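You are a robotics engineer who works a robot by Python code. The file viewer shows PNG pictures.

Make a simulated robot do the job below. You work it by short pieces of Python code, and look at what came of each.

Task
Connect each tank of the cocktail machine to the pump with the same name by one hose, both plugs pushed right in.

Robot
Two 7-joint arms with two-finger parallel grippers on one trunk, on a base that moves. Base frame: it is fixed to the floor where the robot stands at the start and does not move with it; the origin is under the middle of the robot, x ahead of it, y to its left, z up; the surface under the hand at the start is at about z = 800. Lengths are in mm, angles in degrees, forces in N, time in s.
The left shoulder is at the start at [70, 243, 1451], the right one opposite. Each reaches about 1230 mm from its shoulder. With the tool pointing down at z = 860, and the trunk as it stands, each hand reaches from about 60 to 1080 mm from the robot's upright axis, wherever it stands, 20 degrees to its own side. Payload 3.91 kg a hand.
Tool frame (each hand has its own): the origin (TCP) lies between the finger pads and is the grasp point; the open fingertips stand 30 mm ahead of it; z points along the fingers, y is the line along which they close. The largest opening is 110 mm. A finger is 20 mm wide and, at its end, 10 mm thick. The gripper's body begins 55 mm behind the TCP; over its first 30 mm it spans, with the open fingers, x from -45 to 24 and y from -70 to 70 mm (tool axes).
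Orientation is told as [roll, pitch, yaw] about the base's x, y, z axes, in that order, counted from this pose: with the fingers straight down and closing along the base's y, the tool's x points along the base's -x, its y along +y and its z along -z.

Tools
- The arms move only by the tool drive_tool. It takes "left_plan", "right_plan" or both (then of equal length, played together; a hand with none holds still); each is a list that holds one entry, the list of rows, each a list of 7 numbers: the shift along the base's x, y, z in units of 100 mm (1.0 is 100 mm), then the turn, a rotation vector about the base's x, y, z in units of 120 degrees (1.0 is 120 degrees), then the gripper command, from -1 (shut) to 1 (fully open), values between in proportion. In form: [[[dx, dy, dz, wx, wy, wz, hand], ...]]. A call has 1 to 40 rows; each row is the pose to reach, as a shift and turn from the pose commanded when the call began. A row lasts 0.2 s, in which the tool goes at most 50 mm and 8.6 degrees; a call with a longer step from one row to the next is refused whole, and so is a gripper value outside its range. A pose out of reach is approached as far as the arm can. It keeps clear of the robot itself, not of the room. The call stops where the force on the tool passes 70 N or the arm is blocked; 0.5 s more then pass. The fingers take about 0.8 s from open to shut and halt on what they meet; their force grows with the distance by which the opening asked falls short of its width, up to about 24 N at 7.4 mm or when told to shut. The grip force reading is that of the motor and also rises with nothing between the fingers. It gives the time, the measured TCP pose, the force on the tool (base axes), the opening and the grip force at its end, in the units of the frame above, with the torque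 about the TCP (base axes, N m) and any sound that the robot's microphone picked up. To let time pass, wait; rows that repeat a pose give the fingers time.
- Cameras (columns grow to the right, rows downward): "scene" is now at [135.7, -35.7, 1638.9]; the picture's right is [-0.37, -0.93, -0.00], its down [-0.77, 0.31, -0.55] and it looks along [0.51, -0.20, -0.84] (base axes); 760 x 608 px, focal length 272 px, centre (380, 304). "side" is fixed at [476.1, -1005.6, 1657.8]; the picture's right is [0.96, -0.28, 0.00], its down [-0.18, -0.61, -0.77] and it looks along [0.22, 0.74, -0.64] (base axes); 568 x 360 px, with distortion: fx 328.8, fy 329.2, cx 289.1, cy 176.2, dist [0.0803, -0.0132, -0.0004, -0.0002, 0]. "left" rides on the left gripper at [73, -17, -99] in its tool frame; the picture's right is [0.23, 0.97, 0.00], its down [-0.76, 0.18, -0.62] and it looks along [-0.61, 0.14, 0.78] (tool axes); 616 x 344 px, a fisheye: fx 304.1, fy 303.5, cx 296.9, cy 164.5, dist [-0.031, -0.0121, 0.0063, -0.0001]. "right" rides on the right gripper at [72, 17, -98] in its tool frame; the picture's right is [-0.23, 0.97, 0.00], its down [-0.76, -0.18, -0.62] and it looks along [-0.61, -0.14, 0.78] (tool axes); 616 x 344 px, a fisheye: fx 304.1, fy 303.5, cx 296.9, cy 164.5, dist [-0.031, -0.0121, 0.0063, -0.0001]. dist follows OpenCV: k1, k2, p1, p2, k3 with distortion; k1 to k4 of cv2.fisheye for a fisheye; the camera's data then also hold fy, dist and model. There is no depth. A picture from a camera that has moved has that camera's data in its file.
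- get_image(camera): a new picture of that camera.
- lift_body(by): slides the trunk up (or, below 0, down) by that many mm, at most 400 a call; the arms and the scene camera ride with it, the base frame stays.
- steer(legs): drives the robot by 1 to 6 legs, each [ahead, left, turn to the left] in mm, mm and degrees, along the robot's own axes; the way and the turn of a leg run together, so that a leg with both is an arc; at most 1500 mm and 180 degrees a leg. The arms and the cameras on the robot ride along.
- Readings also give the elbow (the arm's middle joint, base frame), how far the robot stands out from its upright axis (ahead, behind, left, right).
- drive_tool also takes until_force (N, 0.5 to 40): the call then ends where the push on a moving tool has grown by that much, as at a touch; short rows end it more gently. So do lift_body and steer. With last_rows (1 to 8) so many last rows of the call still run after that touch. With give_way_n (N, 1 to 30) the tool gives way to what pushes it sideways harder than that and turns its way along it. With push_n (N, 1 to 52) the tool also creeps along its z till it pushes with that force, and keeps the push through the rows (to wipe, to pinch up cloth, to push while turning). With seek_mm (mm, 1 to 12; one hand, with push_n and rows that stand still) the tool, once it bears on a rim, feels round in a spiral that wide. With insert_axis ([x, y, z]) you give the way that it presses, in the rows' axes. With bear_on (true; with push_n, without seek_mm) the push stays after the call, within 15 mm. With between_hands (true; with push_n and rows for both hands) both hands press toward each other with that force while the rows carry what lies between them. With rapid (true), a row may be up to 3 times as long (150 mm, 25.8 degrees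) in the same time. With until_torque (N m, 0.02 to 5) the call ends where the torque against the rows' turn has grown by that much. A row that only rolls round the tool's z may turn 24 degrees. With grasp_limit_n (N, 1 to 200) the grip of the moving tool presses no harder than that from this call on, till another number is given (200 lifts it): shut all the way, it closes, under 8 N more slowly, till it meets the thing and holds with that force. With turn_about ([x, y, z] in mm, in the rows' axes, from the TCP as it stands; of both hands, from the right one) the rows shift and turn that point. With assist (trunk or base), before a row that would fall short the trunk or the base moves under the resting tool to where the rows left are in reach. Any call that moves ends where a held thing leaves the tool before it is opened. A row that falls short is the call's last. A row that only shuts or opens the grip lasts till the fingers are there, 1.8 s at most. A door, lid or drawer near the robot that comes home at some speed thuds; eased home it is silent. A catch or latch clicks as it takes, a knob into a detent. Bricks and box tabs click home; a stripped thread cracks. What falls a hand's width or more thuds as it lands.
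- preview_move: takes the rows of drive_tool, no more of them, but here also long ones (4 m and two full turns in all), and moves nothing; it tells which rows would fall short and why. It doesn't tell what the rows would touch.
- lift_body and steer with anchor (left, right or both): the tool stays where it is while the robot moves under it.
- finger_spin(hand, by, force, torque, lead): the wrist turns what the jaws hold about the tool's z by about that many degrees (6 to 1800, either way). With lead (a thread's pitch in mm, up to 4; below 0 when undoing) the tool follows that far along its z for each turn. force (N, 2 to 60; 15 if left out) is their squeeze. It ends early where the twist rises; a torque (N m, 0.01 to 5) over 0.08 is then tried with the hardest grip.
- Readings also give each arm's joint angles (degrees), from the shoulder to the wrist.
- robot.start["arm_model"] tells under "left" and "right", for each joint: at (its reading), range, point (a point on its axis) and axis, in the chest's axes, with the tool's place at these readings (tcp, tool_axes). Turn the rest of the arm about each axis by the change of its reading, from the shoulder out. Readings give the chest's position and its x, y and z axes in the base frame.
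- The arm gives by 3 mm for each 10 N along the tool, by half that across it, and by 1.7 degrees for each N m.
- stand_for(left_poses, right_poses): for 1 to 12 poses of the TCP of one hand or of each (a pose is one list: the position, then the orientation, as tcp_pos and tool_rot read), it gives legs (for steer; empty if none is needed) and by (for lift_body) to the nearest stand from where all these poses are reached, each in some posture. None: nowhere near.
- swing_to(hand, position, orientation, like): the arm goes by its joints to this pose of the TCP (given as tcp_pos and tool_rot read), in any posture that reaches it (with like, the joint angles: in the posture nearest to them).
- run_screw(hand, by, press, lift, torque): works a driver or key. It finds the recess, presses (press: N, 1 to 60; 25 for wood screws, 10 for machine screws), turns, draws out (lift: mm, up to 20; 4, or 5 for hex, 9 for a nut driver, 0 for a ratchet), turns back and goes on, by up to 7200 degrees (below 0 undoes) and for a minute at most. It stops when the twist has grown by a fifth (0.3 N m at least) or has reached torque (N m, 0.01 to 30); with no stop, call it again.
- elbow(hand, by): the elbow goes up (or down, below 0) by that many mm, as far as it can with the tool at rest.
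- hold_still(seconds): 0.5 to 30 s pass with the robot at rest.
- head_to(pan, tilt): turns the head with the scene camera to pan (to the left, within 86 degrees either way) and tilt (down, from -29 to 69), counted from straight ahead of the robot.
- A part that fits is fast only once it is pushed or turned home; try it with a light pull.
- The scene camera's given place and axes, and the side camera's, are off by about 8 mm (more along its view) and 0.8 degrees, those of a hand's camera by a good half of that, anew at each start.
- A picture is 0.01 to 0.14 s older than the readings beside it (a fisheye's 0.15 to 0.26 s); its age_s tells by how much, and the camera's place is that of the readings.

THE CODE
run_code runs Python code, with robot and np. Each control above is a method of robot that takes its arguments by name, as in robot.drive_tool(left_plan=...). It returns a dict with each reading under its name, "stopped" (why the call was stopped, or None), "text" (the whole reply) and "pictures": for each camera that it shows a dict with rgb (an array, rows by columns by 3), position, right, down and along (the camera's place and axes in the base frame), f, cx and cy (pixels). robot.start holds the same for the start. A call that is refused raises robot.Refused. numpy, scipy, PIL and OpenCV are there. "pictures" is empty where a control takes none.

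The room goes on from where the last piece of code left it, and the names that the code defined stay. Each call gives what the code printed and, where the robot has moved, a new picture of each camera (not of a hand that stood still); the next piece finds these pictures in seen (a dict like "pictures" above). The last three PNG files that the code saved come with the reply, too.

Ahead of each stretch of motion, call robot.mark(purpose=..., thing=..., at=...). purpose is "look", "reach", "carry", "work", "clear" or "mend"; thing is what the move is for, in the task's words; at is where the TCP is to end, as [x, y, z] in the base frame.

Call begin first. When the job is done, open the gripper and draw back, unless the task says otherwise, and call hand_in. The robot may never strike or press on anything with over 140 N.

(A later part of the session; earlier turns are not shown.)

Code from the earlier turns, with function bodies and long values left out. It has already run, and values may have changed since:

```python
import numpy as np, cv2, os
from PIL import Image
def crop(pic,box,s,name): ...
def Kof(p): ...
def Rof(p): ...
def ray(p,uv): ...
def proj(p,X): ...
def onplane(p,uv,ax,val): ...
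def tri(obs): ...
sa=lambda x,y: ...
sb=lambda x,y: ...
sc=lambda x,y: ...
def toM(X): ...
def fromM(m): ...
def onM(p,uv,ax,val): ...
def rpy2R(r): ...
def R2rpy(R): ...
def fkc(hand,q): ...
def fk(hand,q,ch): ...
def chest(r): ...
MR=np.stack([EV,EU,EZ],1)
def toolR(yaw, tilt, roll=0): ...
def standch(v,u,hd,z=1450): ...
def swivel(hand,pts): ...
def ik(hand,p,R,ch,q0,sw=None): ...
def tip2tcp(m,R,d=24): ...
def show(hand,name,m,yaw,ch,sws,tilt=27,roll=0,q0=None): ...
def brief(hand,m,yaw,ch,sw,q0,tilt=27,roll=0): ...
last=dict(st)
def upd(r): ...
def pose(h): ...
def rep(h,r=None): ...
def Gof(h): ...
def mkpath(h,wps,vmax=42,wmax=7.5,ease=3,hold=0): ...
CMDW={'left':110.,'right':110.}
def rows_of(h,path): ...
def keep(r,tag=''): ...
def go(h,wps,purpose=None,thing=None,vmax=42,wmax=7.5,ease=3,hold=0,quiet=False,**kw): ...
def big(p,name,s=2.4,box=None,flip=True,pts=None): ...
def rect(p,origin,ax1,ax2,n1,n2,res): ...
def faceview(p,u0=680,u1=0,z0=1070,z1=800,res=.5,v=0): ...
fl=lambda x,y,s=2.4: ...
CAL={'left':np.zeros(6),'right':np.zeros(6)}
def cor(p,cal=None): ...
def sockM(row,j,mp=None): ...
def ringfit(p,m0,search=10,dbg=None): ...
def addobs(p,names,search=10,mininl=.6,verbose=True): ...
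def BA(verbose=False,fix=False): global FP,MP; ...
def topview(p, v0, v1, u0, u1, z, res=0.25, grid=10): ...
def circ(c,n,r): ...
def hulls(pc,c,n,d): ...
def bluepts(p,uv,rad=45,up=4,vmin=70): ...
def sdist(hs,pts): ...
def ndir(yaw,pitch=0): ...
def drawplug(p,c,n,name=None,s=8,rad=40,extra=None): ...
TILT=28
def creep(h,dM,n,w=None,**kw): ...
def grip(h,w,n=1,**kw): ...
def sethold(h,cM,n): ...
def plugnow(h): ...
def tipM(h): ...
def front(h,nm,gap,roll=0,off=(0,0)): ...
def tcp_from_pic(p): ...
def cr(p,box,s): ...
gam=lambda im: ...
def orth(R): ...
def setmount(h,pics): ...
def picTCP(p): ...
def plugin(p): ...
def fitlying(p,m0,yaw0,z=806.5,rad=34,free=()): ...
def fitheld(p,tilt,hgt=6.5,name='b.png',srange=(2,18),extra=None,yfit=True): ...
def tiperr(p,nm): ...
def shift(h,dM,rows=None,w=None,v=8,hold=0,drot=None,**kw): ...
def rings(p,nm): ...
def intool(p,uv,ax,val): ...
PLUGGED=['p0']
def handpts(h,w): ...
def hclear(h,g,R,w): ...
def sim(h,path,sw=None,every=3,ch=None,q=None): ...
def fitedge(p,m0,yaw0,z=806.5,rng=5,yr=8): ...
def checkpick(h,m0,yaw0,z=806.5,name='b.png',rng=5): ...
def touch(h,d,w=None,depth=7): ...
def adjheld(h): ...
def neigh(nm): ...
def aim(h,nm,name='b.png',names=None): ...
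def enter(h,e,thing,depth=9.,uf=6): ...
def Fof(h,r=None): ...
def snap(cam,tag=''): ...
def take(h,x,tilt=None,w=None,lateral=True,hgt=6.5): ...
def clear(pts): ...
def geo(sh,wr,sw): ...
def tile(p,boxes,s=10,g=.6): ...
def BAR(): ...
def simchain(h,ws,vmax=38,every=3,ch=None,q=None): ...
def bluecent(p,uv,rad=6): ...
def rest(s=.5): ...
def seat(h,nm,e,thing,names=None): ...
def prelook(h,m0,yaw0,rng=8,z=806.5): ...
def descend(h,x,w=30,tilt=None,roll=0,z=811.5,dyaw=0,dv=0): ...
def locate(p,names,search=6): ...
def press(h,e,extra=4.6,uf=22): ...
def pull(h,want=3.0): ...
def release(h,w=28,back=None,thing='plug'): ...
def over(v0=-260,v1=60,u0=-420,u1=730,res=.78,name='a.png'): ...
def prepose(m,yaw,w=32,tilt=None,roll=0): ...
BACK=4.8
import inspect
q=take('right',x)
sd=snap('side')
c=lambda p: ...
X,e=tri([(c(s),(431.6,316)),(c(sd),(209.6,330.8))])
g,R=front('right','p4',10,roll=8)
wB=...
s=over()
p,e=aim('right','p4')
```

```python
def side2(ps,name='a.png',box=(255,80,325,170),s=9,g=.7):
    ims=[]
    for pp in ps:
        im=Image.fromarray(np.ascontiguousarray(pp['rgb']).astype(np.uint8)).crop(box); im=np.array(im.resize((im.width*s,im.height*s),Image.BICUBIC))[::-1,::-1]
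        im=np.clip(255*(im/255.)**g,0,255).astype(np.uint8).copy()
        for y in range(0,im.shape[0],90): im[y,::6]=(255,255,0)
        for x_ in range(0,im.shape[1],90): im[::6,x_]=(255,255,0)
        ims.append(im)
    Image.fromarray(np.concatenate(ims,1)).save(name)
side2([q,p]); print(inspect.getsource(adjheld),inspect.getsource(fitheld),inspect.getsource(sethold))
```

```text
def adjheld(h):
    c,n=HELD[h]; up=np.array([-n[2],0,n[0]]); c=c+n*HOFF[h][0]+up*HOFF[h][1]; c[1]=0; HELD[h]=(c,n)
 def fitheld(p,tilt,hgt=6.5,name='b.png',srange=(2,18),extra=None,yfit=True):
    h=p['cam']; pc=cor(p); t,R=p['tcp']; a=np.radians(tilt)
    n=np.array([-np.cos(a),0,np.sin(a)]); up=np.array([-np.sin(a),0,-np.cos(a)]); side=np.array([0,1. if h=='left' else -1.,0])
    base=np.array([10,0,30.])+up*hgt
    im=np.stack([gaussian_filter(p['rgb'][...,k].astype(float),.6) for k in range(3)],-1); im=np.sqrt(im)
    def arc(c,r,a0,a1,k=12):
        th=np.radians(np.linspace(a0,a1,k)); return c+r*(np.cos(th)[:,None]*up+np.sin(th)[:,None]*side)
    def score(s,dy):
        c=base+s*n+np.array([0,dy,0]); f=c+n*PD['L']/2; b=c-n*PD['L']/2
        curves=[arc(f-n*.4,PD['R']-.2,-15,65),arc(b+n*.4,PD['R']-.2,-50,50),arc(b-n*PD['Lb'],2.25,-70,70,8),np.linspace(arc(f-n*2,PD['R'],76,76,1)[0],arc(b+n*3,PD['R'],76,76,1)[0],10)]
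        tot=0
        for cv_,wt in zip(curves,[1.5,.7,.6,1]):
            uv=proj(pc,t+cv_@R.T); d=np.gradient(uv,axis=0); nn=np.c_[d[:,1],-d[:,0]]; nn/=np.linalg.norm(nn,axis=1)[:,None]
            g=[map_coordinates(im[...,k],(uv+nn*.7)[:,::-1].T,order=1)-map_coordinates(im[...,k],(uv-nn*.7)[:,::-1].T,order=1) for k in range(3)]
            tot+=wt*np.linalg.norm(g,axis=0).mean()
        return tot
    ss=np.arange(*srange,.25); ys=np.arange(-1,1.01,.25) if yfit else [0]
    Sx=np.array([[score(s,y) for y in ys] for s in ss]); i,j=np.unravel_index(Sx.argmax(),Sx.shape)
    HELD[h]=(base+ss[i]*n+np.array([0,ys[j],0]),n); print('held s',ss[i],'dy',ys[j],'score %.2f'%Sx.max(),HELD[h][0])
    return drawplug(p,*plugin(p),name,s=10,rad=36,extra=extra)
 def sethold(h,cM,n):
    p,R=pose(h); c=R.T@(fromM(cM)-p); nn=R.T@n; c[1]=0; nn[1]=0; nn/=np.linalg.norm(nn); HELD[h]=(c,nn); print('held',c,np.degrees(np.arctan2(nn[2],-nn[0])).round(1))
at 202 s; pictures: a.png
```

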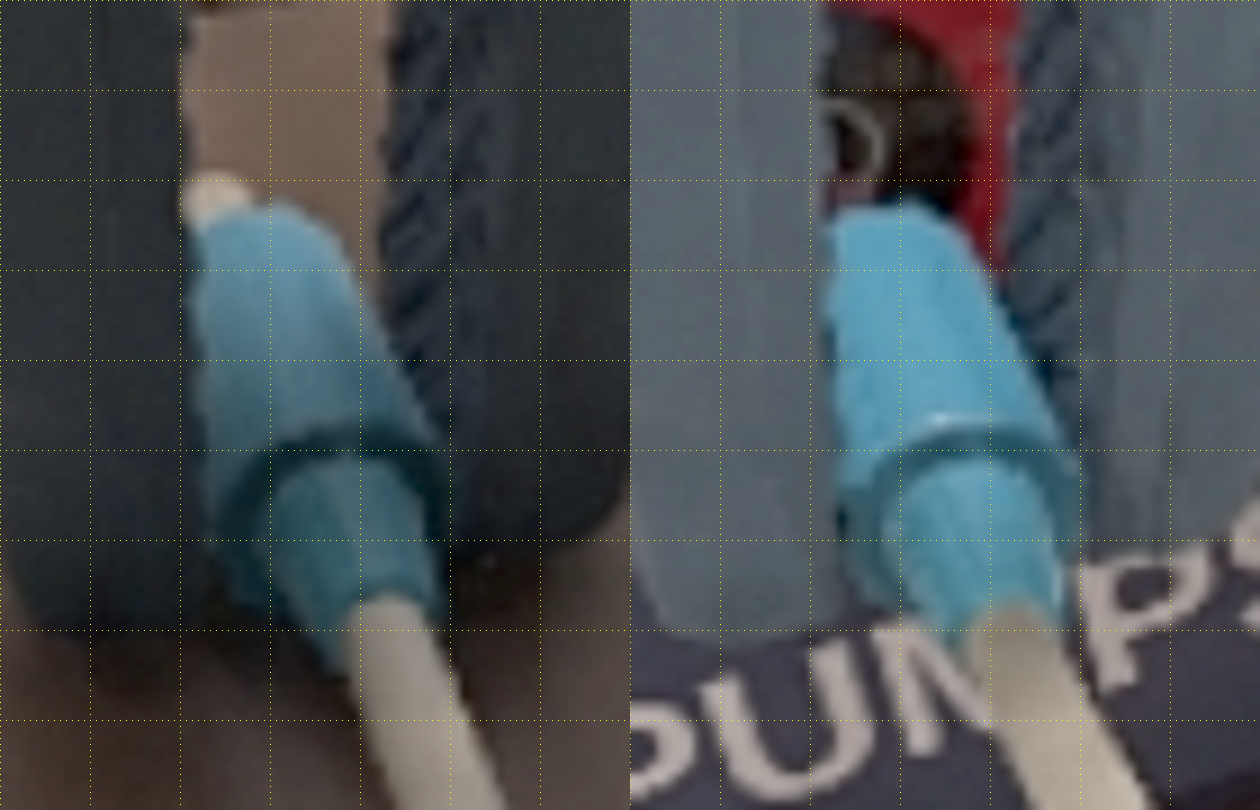

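```python
ok=seat('right','p4',e,'CHERRY pump plug'); print(ok)
```

```text
right t 204.4 stop None G [-17.9 342.7 874.7] rpy [8.8, -27.3, -15.0] F [-3.5  0.3 -1.3] w 12.7 23.8
   q [77.2, 13.0, -118.4, 98.6, -141.2, 65.8, -58.7] sw 103 elbow [ -56. -114. 1315.] {'mach': 131, 'tank': 117, 'spout': 247, 'table': 271, 'back': 461, 'left': 393}
    {"right joints allow a turn about the tool's z of": [260.0, -140.0], 'stops so far': 1}
rings ['p1', 'p2', 'p3', 'p5', 'p6', 'p7'] fit [ 0.71 -2.08 -1.35  0.06 -0.   -0.06] rms 0.03
tip - socket [ 5.84  0.29 -0.27] yaw -0.1 pitch -0.4
right t 207.1 stop None G [ -9.5 343.2 876. ] rpy [8.9, -26.9, -14.8] F [-13.7   0.4   0.7] w 12.7 24.0
   q [77.4, 13.2, -118.3, 97.8, -140.4, 64.6, -59.9] sw 104 elbow [ -53. -117. 1315.] {'mach': 124, 'tank': 116, 'spout': 246, 'table': 272, 'back': 463, 'left': 394}
    {"right joints allow a turn about the tool's z of": [270.0, -130.0], 'heard': 'snap', 'stops so far': 1}
right t 208.2 stop None G [ -9.5 343.3 875.7] rpy [8.9, -27.7, -14.9] F [ 3.5  3.2 -2.5] w 12.7 24.4
   q [77.3, 13.1, -118.4, 98.2, -141.5, 65.3, -59.0] sw 103 elbow [ -50. -115. 1317.] {'mach': 126, 'tank': 116, 'spout': 245, 'table': 270, 'back': 461, 'left': 394}
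    {'left_mean force': [-0.1, 0.22, -0.2], 'right_mean force': [2.81, 2.5, -1.8], "right joints allow a turn about the tool's z of": [260.0, -140.0], 'stops so far': 1}
rings ['p1', 'p2', 'p3', 'p5', 'p6', 'p7'] fit [ 1.02 -0.7  -1.58  0.13 -0.    0.07] rms 0.03
tip - socket [13.16  0.14 -0.32] yaw -0.0 pitch -0.1
True
at 208 s; pictures: scene, right, side, b.png
```

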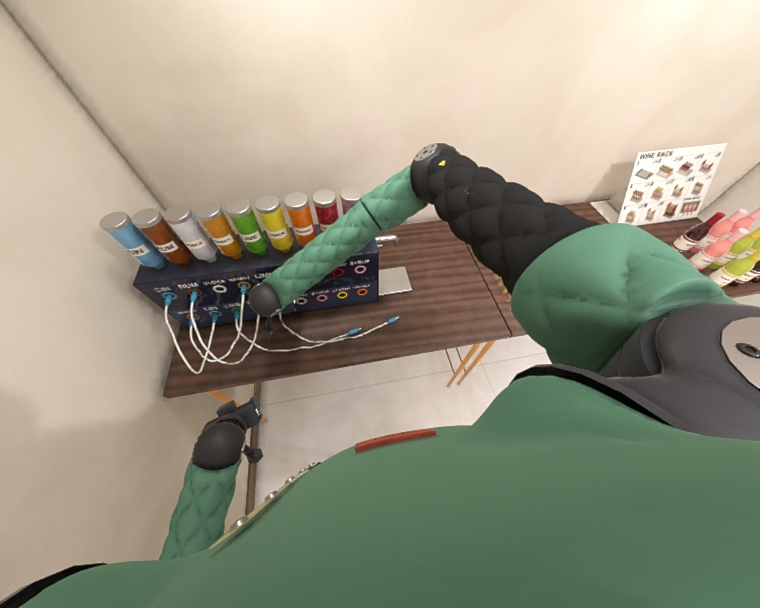

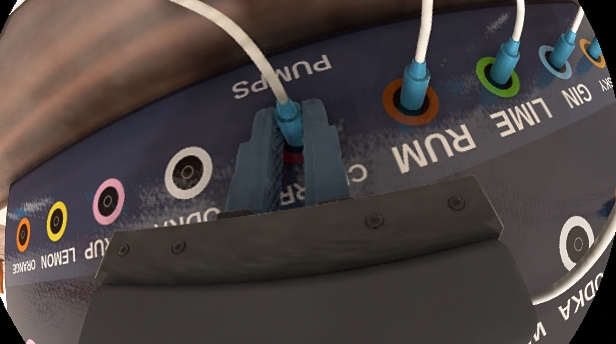

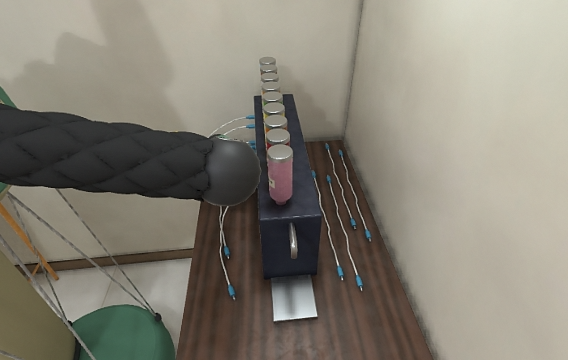

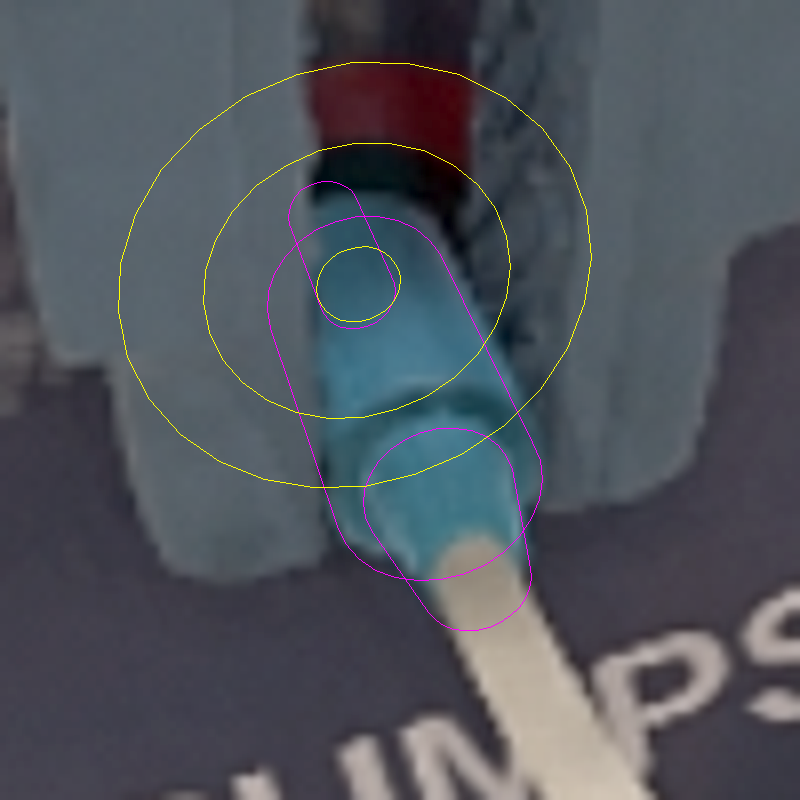

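```python
release('right',26,thing='CHERRY pump plug'); PLUGGED.append('p4')
g0=Gof('right')
w=[(g0+[-24,-4,38],None,None),(np.array([-85,260,925]),toolR(-35,27,3),25),prepose([-108,115],-77,w=24)]
simchain('right',[w],vmax=42,every=2)
go('right',w,'reach','LIME hose (tank plug)')
p,x=prelook('right',[-108,115],-77)
```

```text
right t 209.0 stop None G [ -9.5 343.3 876.1] rpy [8.8, -27.7, -14.9] F [0.2 0.5 0.9] w 25.5 0.1
   q [77.3, 13.1, -118.4, 98.0, -141.3, 65.3, -59.2] sw 104 elbow [ -50. -115. 1317.] {'mach': 125, 'tank': 116, 'spout': 244, 'table': 270, 'back': 461, 'left': 394}
rows 14
0 [-14, 343, 883] [78, 13, -118, 99, -141, 66, -59] e0 sw 104 [-55, -111, 1322] arm m120 t112 sp243 tb273 b458 L397 hand m9 t37 pl3
2 [-51, 326, 920] [79, 15, -117, 106, -139, 73, -54] e0 sw 102 [-51, -122, 1337] arm m166 t127 sp268 tb310 b454 L404 hand m45 pl42
4 [-71, 294, 924] [78, 15, -115, 108, -135, 83, -43] e0 sw 100 [-54, -127, 1325] arm m180 t132 sp269 tb316 b457 L403 hand m59 pl57
6 [-84, 262, 925] [76, 16, -113, 108, -130, 90, -33] e0 sw 97 [-59, -138, 1310] arm m182 t135 sp263 tb318 b462 L406 hand 
8 [-98, 223, 917] [73, 18, -111, 109, -126, 96, -22] e0 sw 95 [-66, -160, 1290] arm m174 t141 sp251 tb310 b469 L421 hand 
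10 [-109, 182, 893] [70, 21, -109, 108, -123, 98, -11] e0 sw 92 [-78, -189, 1264] arm m157 t149 sp232 tb285 b481 L443 hand 
12 [-114, 148, 867] [67, 24, -108, 106, -121, 99, -4] e0 sw 91 [-92, -216, 1243] arm m139 t153 sp215 tb259 b495 L469 hand z59
13 [-114, 143, 864] [67, 25, -108, 106, -121, 99, -3] e0 sw 91 [-93, -220, 1240] arm m137 t153 sp213 tb255 b496 L473 hand z56
right t 212.2 stop None G [-114.   142.4  863.1] rpy [0.0, -28.2, -87.1] F [0.4 0.1 1.1] w 25.0 0.1
   q [66.4, 24.2, -108.0, 105.7, -121.3, 99.2, -2.3] sw 91 elbow [ -92. -225. 1238.] {'mach': 146, 'tank': 158, 'spout': 220, 'table': 260, 'back': 499, 'left': 468}
    {"right joints allow a turn about the tool's z of": [190.0, -180.0], 'stops so far': 1}
plug [-106.9  111.7  -75.9] score 2.16
at 213 s; pictures: scene, right, side, b.png, a.png
```

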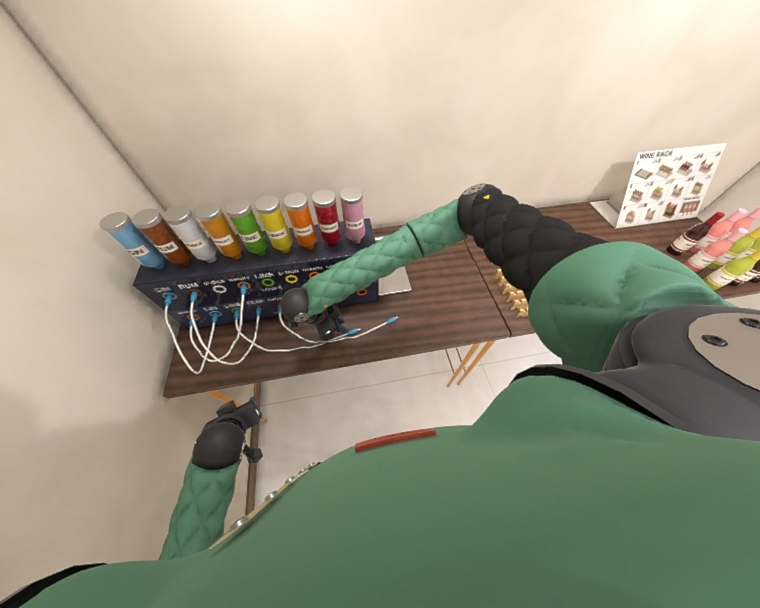

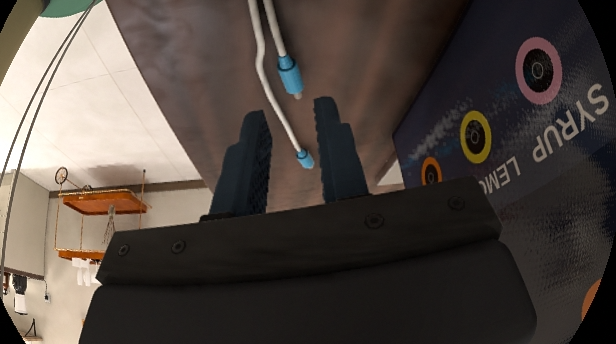

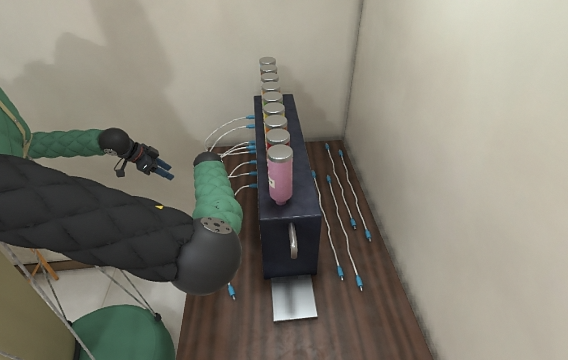

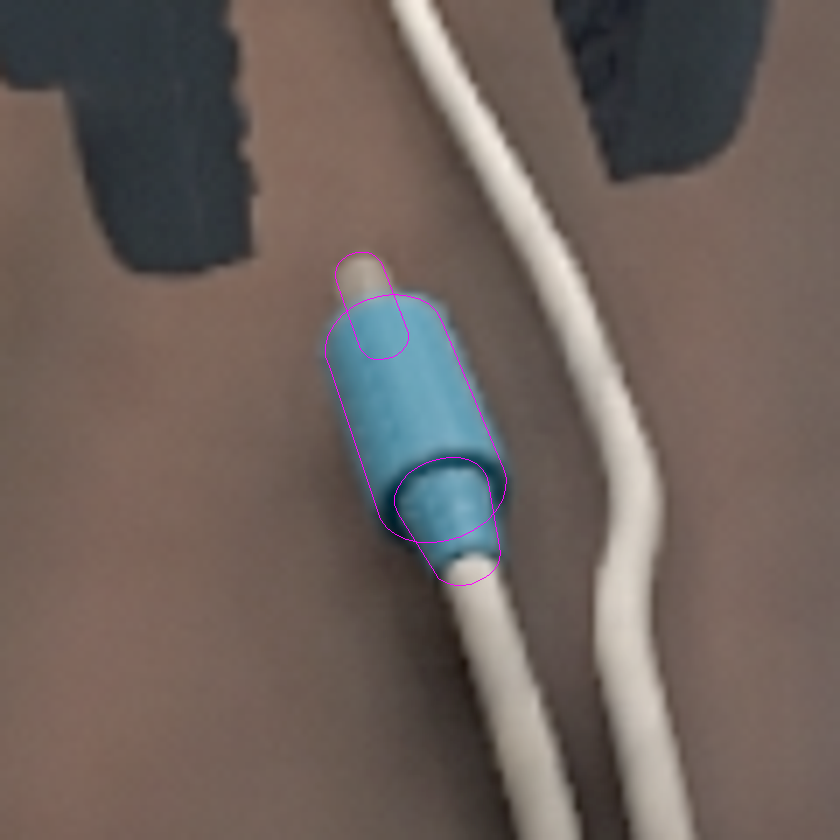

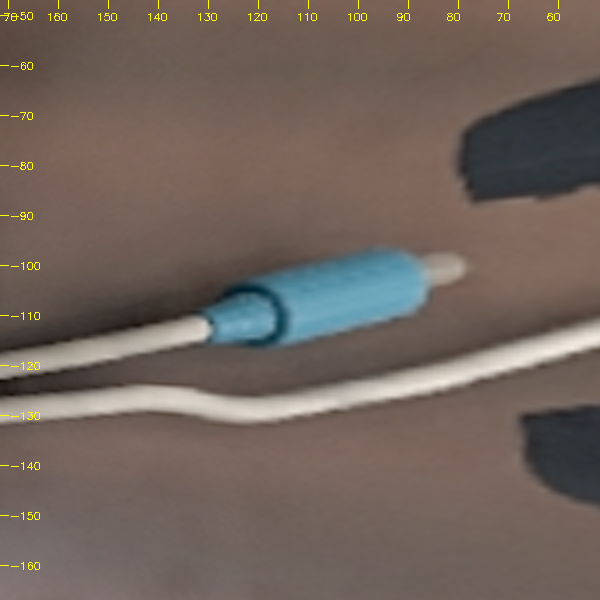

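```python
def perp(yaw): a=np.radians(yaw); return np.array([-np.sin(a),np.cos(a),0.])
def descend2(h,x,off=0,z=820,tilt=None,roll=0,dyaw=0,w=None):
    tilt=TILT if tilt is None else tilt
    n=ndir(x[2])@MR; tg=np.array([x[0],x[1],z])-n*BACK+perp(x[2])*off; Rg=toolR(x[2]+dyaw,tilt,roll)
    return go(h,[(tg-n*4+[0,0,12],Rg,w),(tg,Rg,w)],vmax=20,quiet=True,hold=2)
print(perp(x[2]))
descend2('right',x,off=5.5); rest(); p,x,d=checkpick('right',x[:2],x[2]); print('lateral',d@perp(x[2]),last['right_grip_width'])
```

```text
[1.  0.2 0. ]
plug [-106.7  112.4  -75.9] score 1.76
needed shift [-3.5 -4.8  0. ] along 3.8 yaw diff 0.3 G [-103.5  118.8  819.8]
lateral -4.600840113990057 25.0
at 215 s; pictures: scene, right, side, b.png
```

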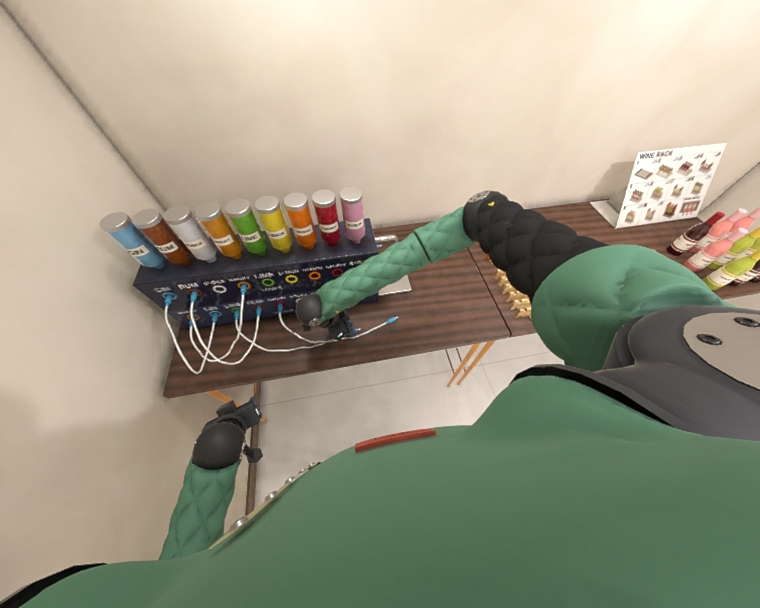

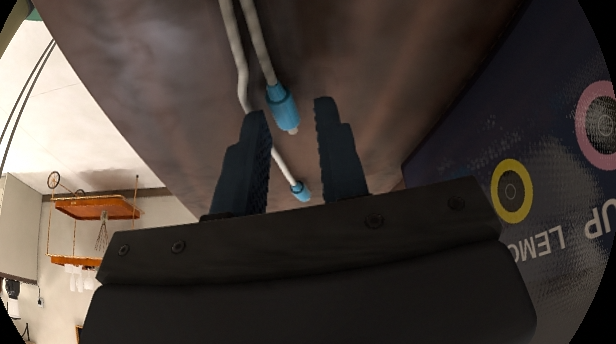

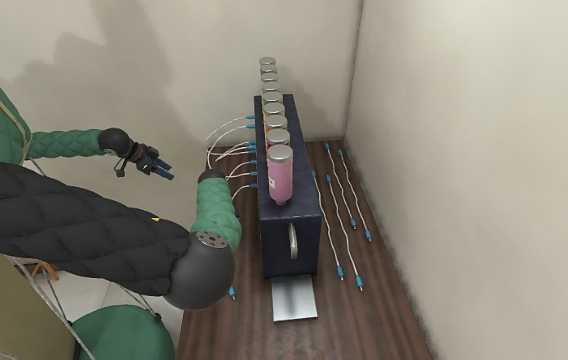

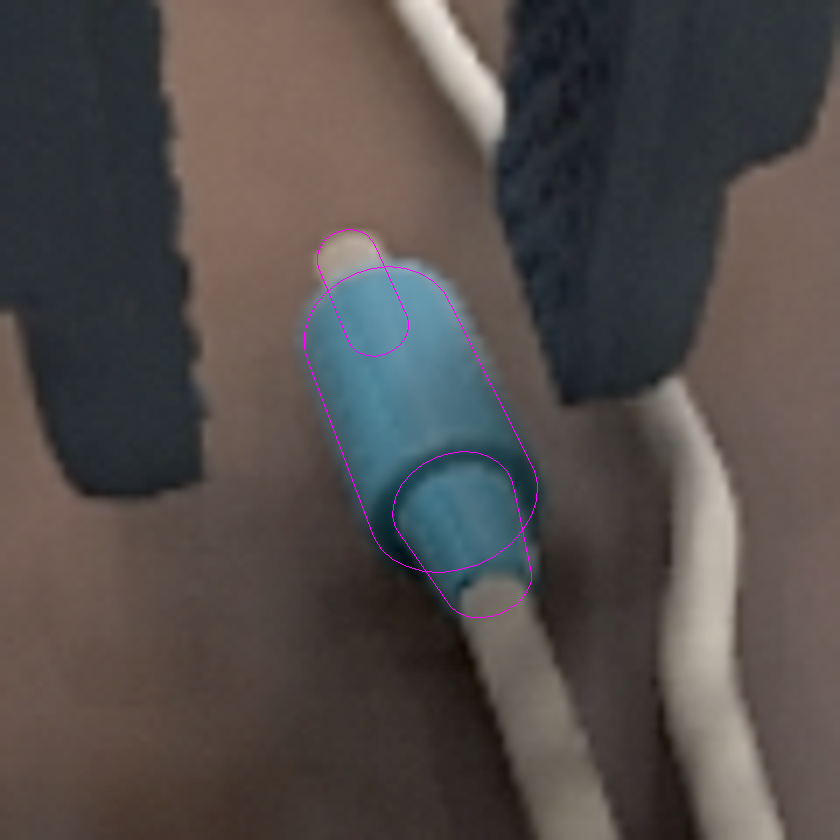

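```python
def take2(h,x,d,off=0,depth=None,hgt=6.5):
    n=ndir(x[2])@MR; pp=perp(x[2]); al=d@n-(BACK-1.6); dd=pp*(d@pp+off)+n*np.clip(al*.6,-2.5,2.5)
    z=Gof(h)[2]; depth=depth or z-804.5; w=CMDW[h]; k=int(np.ceil(depth/1.6)); rows=[]
    for i in range(k):
        s_=min(1,(i+1)/2); rows.append([*(np.array([dd[0]*s_,dd[1]*s_,-(i+1)*depth/k])@MR.T/100).tolist(),0,0,0,w/55-1])
    upd(robot.drive_tool(**{h+'_plan':[rows]},until_force=2.5)); rep(h)
    if Gof(h)[2]>809.5: print('STOPPED HIGH'); return None
    grip(h,0,1); q=snap(h,'held'); R=q['tcp'][1]; tl=np.degrees(np.arccos(-R[2,2]))
    fitheld(q,tl,hgt); adjheld(h); return q
q=take2('right',x,d,off=5.6)
```

```text
right t 217.0 stop stopped in row 8 (right hand): the force on the tool changed by as much as was asked; the commanded pose now lies on the row's line, as far along as the tool got G [-104.2  116.2  809. ] rpy [0.1, -27.9, -86.1] F [ 0.3 -0.5  0.2] w 24.9 0.1
   q [64.2, 25.6, -110.5, 102.2, -125.2, 94.3, -5.2] sw 93 elbow [-101. -239. 1220.] {'mach': 134, 'tank': 161, 'spout': 202, 'table': 206, 'back': 510, 'left': 498}
right t 217.6 stop None G [-104.1  115.9  809.4] rpy [0.1, -27.9, -86.1] F [-0.1  0.3  0.4] w 12.8 23.8
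   q [64.2, 25.6, -110.5, 102.2, -125.1, 94.4, -5.2] sw 93 elbow [-101. -239. 1220.] {'mach': 134, 'tank': 161, 'spout': 202, 'table': 206, 'back': 510, 'left': 498}
    {'left_mean force': [0.24, 0.17, 0.01], 'right_mean force': [-0.02, 0.06, 0.36], "right joints allow a turn about the tool's z of": [200.0, -180.0], 'stops so far': 1}
held s 5.75 dy -0.75 score 7.62 [ 1.9 -0.8 27. ]
at 218 s; pictures: scene, right, side, b.png
```

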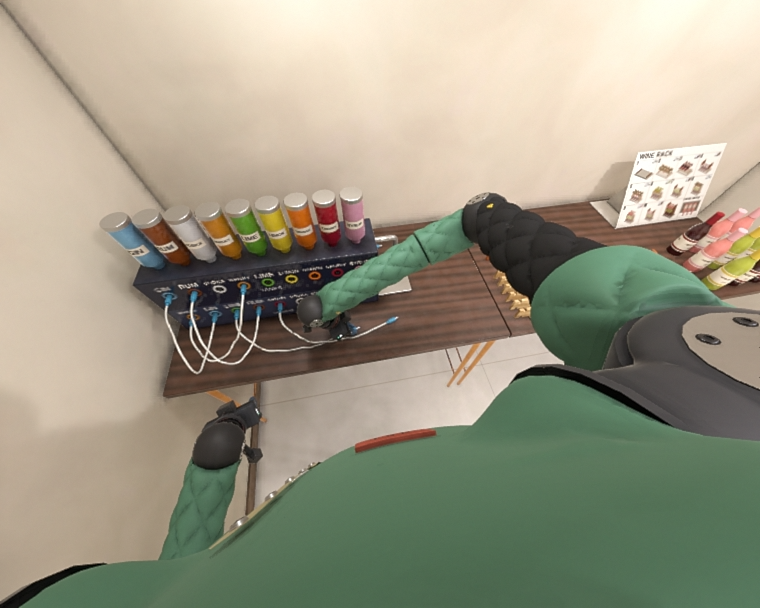

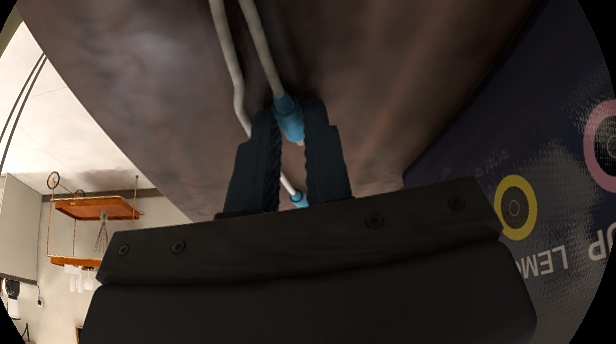

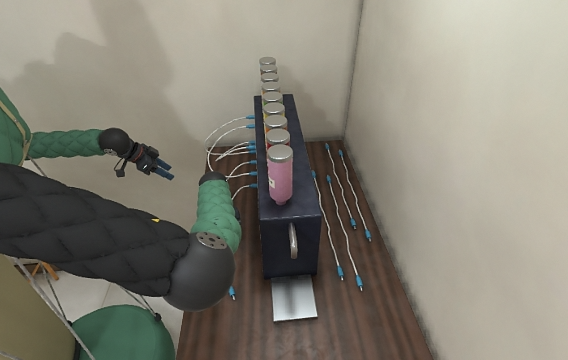

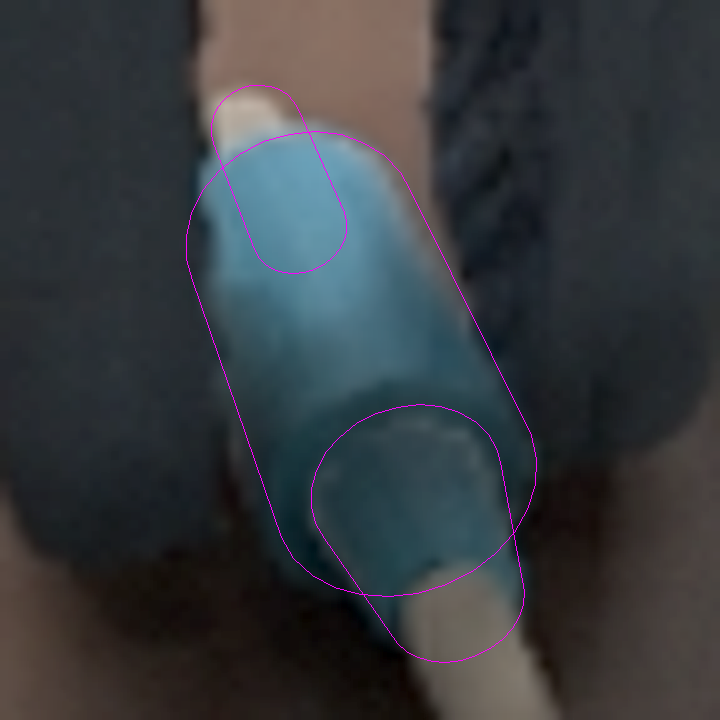

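```python
robot.mark(purpose='mend',thing='LIME hose (tank plug)',at=(pose('right')[0]-[0,0,2.5]).round(1).tolist())
n=ndir(x[2])@MR
rows=[[0,0,0,0,0,0,17/55-1]]*2+[[*((-n*1.2*min(1,(i+1)/2)+[0,0,-(i+1)*1.0])@MR.T/100).tolist(),0,0,0,17/55-1] for i in range(5)]
upd(robot.drive_tool(right_plan=[rows],until_force=2.5)); CMDW['right']=17; rep('right')
grip('right',0,1); q=snap('right','held'); R=q['tcp'][1]; tl=np.degrees(np.arccos(-R[2,2])); fitheld(q,tl,6.5); adjheld('right')
```

```text
right t 219.6 stop stopped in row 6 (right hand): the force on the tool changed by as much as was asked; the commanded pose now lies on the row's line, as far along as the tool got G [-103.9  116.5  807.8] rpy [0.0, -28.1, -86.1] F [ 0.2 -0.6  2.1] w 16.6 0.1
   q [64.1, 25.3, -110.5, 101.8, -125.1, 94.4, -5.3] sw 93 elbow [ -99. -236. 1220.] {'mach': 133, 'tank': 161, 'spout': 202, 'table': 204, 'back': 510, 'left': 495}
right t 220.2 stop None G [-104.8  116.9  807.7] rpy [0.2, -27.7, -86.0] F [-0.   0.6  0.6] w 12.8 23.9
   q [64.1, 25.4, -110.4, 102.0, -125.3, 94.1, -5.2] sw 93 elbow [-101. -236. 1219.] {'mach': 134, 'tank': 161, 'spout': 202, 'table': 205, 'back': 510, 'left': 496}
    {'left_mean force': [-0.22, -0.39, -0.01], 'right_mean force': [0.43, -0.66, 1.32], "right joints allow a turn about the tool's z of": [200.0, -180.0], 'stops so far': 1}
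held s 9.75 dy -1.0 score 8.76 [-1.7 -1.  28.8]
at 220 s; pictures: scene, side, b.png
```

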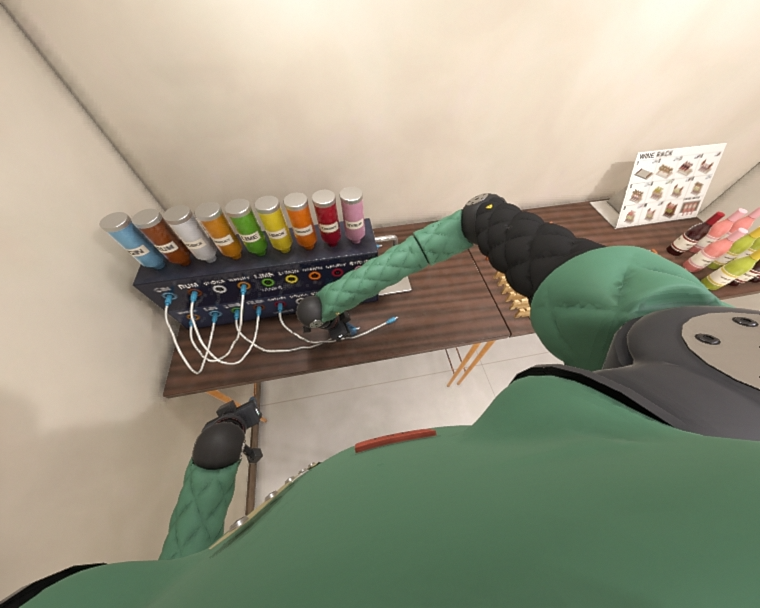

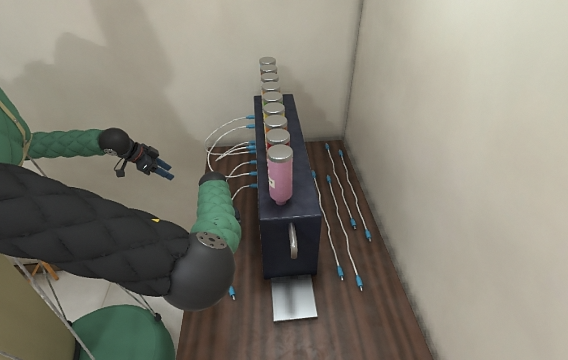

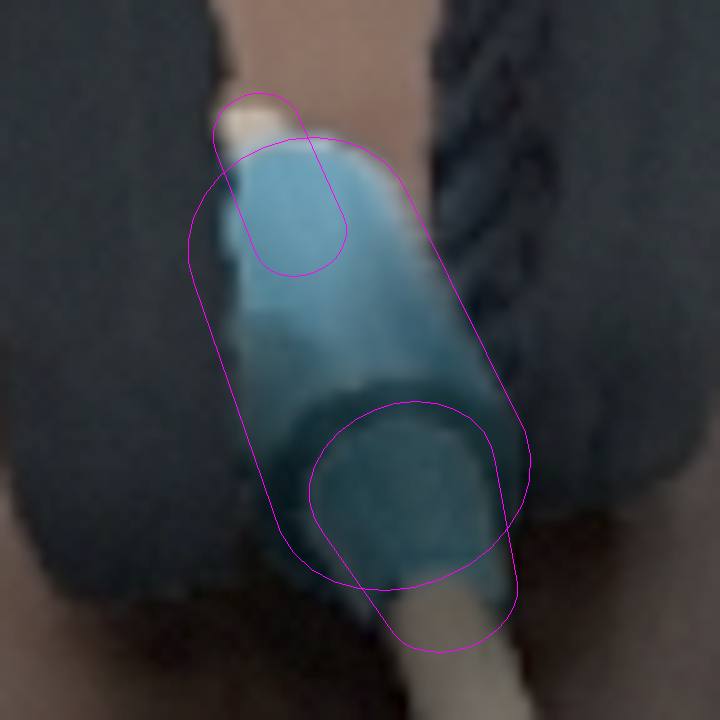

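```python
g0=Gof('right'); g,R=front('right','t4',10)
w=[(g0+[0,6,35],None,None),(np.array([-112,175,935]),toolR(-62,28),None),(np.array([-105,275,1000]),toolR(-25,28),None),(g+[-22,-6,3],R,None),(g,R,None)]
simchain('right',[w],vmax=30,every=3)
go('right',w,'carry','LIME hose (tank plug)',vmax=30)
rest(.8); s=over(); p,e=aim('right','t4')
```

```text
rows 17
0 [-102, 121, 814] [64, 26, -110, 102, -124, 94, -6] e0 sw 93 [-103, -232, 1224] arm m125 t153 sp195 tb206 b506 L497 hand m53 z6
3 [-106, 142, 885] [68, 25, -108, 108, -121, 99, -6] e0 sw 92 [-88, -226, 1257] arm m141 t150 sp220 tb277 b491 L477 hand m59
6 [-112, 194, 954] [74, 21, -109, 113, -121, 101, -16] e0 sw 93 [-65, -185, 1302] arm m192 t147 sp265 tb346 b468 L437 hand 
9 [-108, 251, 995] [79, 17, -110, 114, -124, 97, -32] e0 sw 96 [-51, -143, 1344] arm m232 t151 sp303 tb386 b454 L407 hand 
12 [-92, 303, 1000] [83, 14, -112, 113, -129, 88, -50] e0 sw 100 [-45, -117, 1372] arm m235 t156 sp319 tb392 b448 L389 hand 
15 [-36, 341, 996] [84, 13, -113, 106, -130, 79, -64] e0 sw 103 [-43, -107, 1386] arm m192 t141 sp317 tb388 b446 L372 hand m31 t59 pl52
16 [-31, 342, 995] [84, 13, -113, 106, -129, 78, -65] e0 sw 103 [-43, -106, 1386] arm m187 t138 sp316 tb387 b446 L371 hand m26 t54 pl50
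right t 224.0 stop None G [-32.6 339.2 995.1] rpy [0.1, -27.6, -11.0] F [ 0.8 -0.9  0.5] w 12.8 23.9
   q [84.4, 13.3, -113.4, 106.2, -130.0, 78.4, -64.1] sw 102 elbow [ -39. -113. 1389.] {'mach': 199, 'tank': 146, 'spout': 321, 'table': 392, 'back': 449, 'left': 372}
    {"right joints allow a turn about the tool's z of": [270.0, -130.0], 'stops so far': 1}
rings ['p3', 'p4', 'p5', 'p6', 't1', 't2', 't3', 't5', 't6', 't7'] fit [ 1.34 -0.92 -0.84  0.08 -0.   -0.03] rms 0.05
tip - socket [-10.77  -3.75  -1.7 ] yaw -0.1 pitch -0.0
at 225 s; pictures: scene, right, side, a.png, b.png
```

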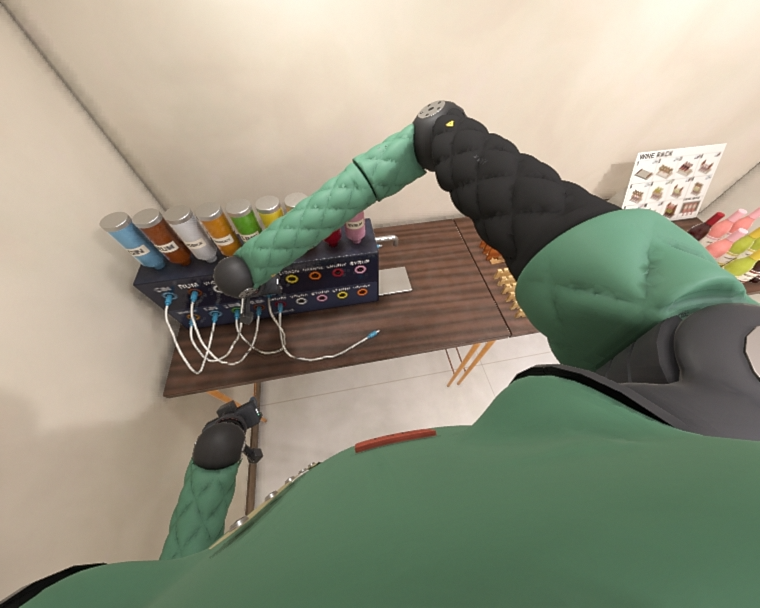

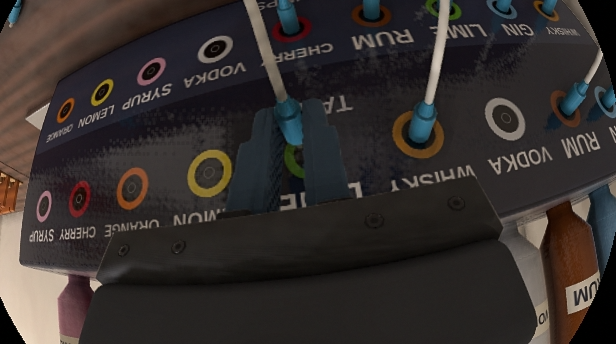

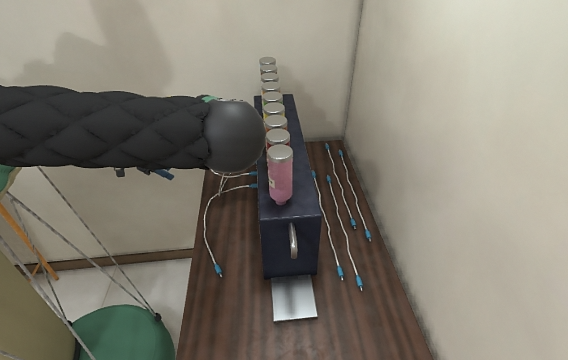

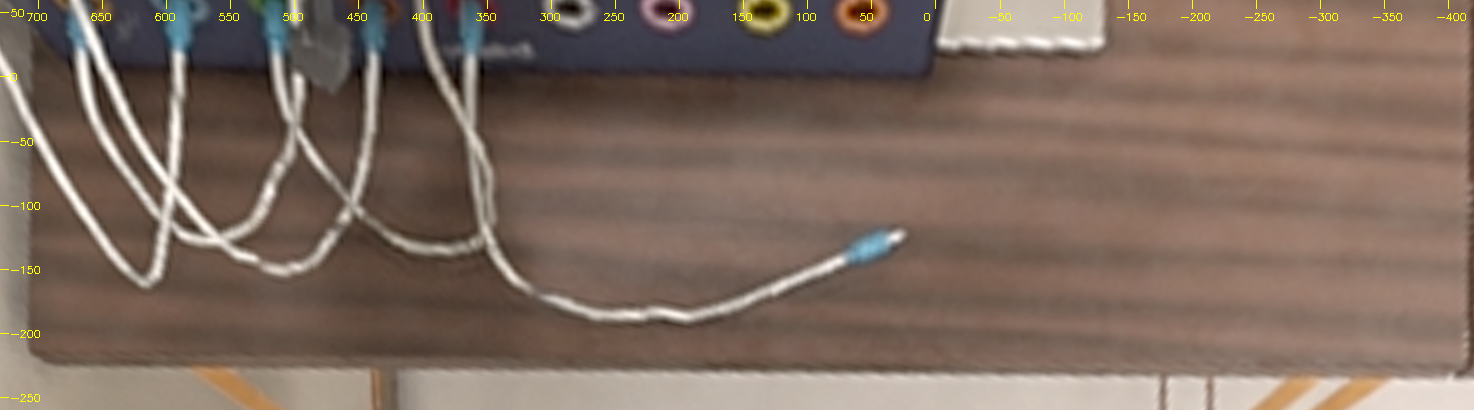

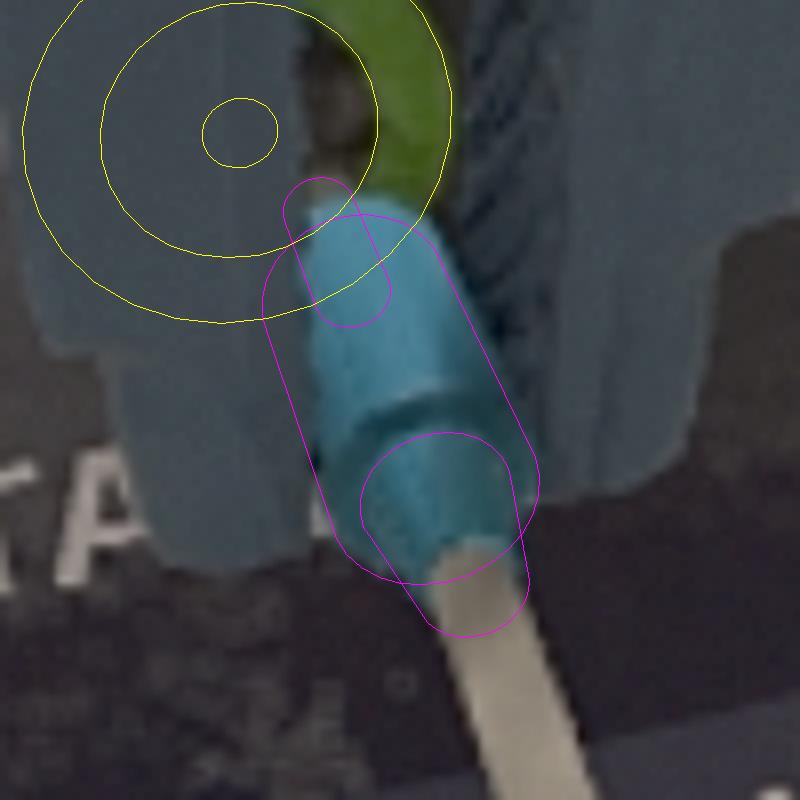

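```python
ok=seat('right','t4',e+[0,0,-.3],'LIME tank plug'); print(ok)
```

```text
right t 227.4 stop stopped in row 10 (right hand): the force on the tool changed by as much as was asked; the commanded pose now lies on the row's line, as far along as the tool got G [-16.1 343.1 995.2] rpy [-0.3, -27.1, -10.8] F [ 2.6 -1.4 -2.5] w 12.8 23.9
   q [84.7, 13.0, -113.1, 104.2, -128.7, 77.7, -66.1] sw 103 elbow [ -40. -112. 1388.] {'mach': 188, 'tank': 138, 'spout': 321, 'table': 394, 'back': 447, 'left': 365}
    {"right joints allow a turn about the tool's z of": [270.0, -120.0], 'stops so far': 1, 'stopped in row 10 (right hand)': "the force on the tool changed by as much as was asked; the commanded pose now lies on the row's line, as far along as the tool got"}
rings ['p4', 'p5', 'p6', 't1', 't2', 't3', 't5', 't6', 't7'] fit [ 1.38 -1.94 -2.48  0.05 -0.07 -0.03] rms 0.05
tip - socket [ 5.17  0.37 -0.1 ] yaw 0.1 pitch 0.1
right t 230.1 stop None G [ -9.3 343.2 995.1] rpy [-0.3, -27.2, -10.3] F [-12.2  -4.7   2. ] w 12.8 24.2
   q [84.7, 13.2, -113.1, 103.3, -128.6, 76.8, -67.3] sw 103 elbow [ -42. -113. 1388.] {'mach': 183, 'tank': 134, 'spout': 319, 'table': 394, 'back': 449, 'left': 367}
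    {"right joints allow a turn about the tool's z of": [270.0, -120.0], 'heard': 'snap', 'stops so far': 1}
right t 231.2 stop None G [ -9.4 343.2 994.9] rpy [-0.1, -27.8, -10.5] F [ 3.  -2.8 -2.3] w 12.8 24.3
   q [84.8, 13.2, -113.2, 103.7, -129.4, 77.1, -66.6] sw 103 elbow [ -36. -113. 1390.] {'mach': 183, 'tank': 135, 'spout': 318, 'table': 392, 'back': 448, 'left': 368}
    {'left_mean force': [-0.07, 0.33, 0.02], 'right_mean force': [1.9, -3.31, -1.5], "right joints allow a turn about the tool's z of": [270.0, -120.0], 'stops so far': 1}
rings ['p5', 'p6', 't1', 't2', 't3', 't5', 't6', 't7'] fit [ 0.69 -3.03 -2.08  0.1   0.01 -0.06] rms 0.04
tip - socket [13.32  0.19 -0.15] yaw 0.2 pitch 0.2
True
at 231 s; pictures: scene, right, side, b.png
```

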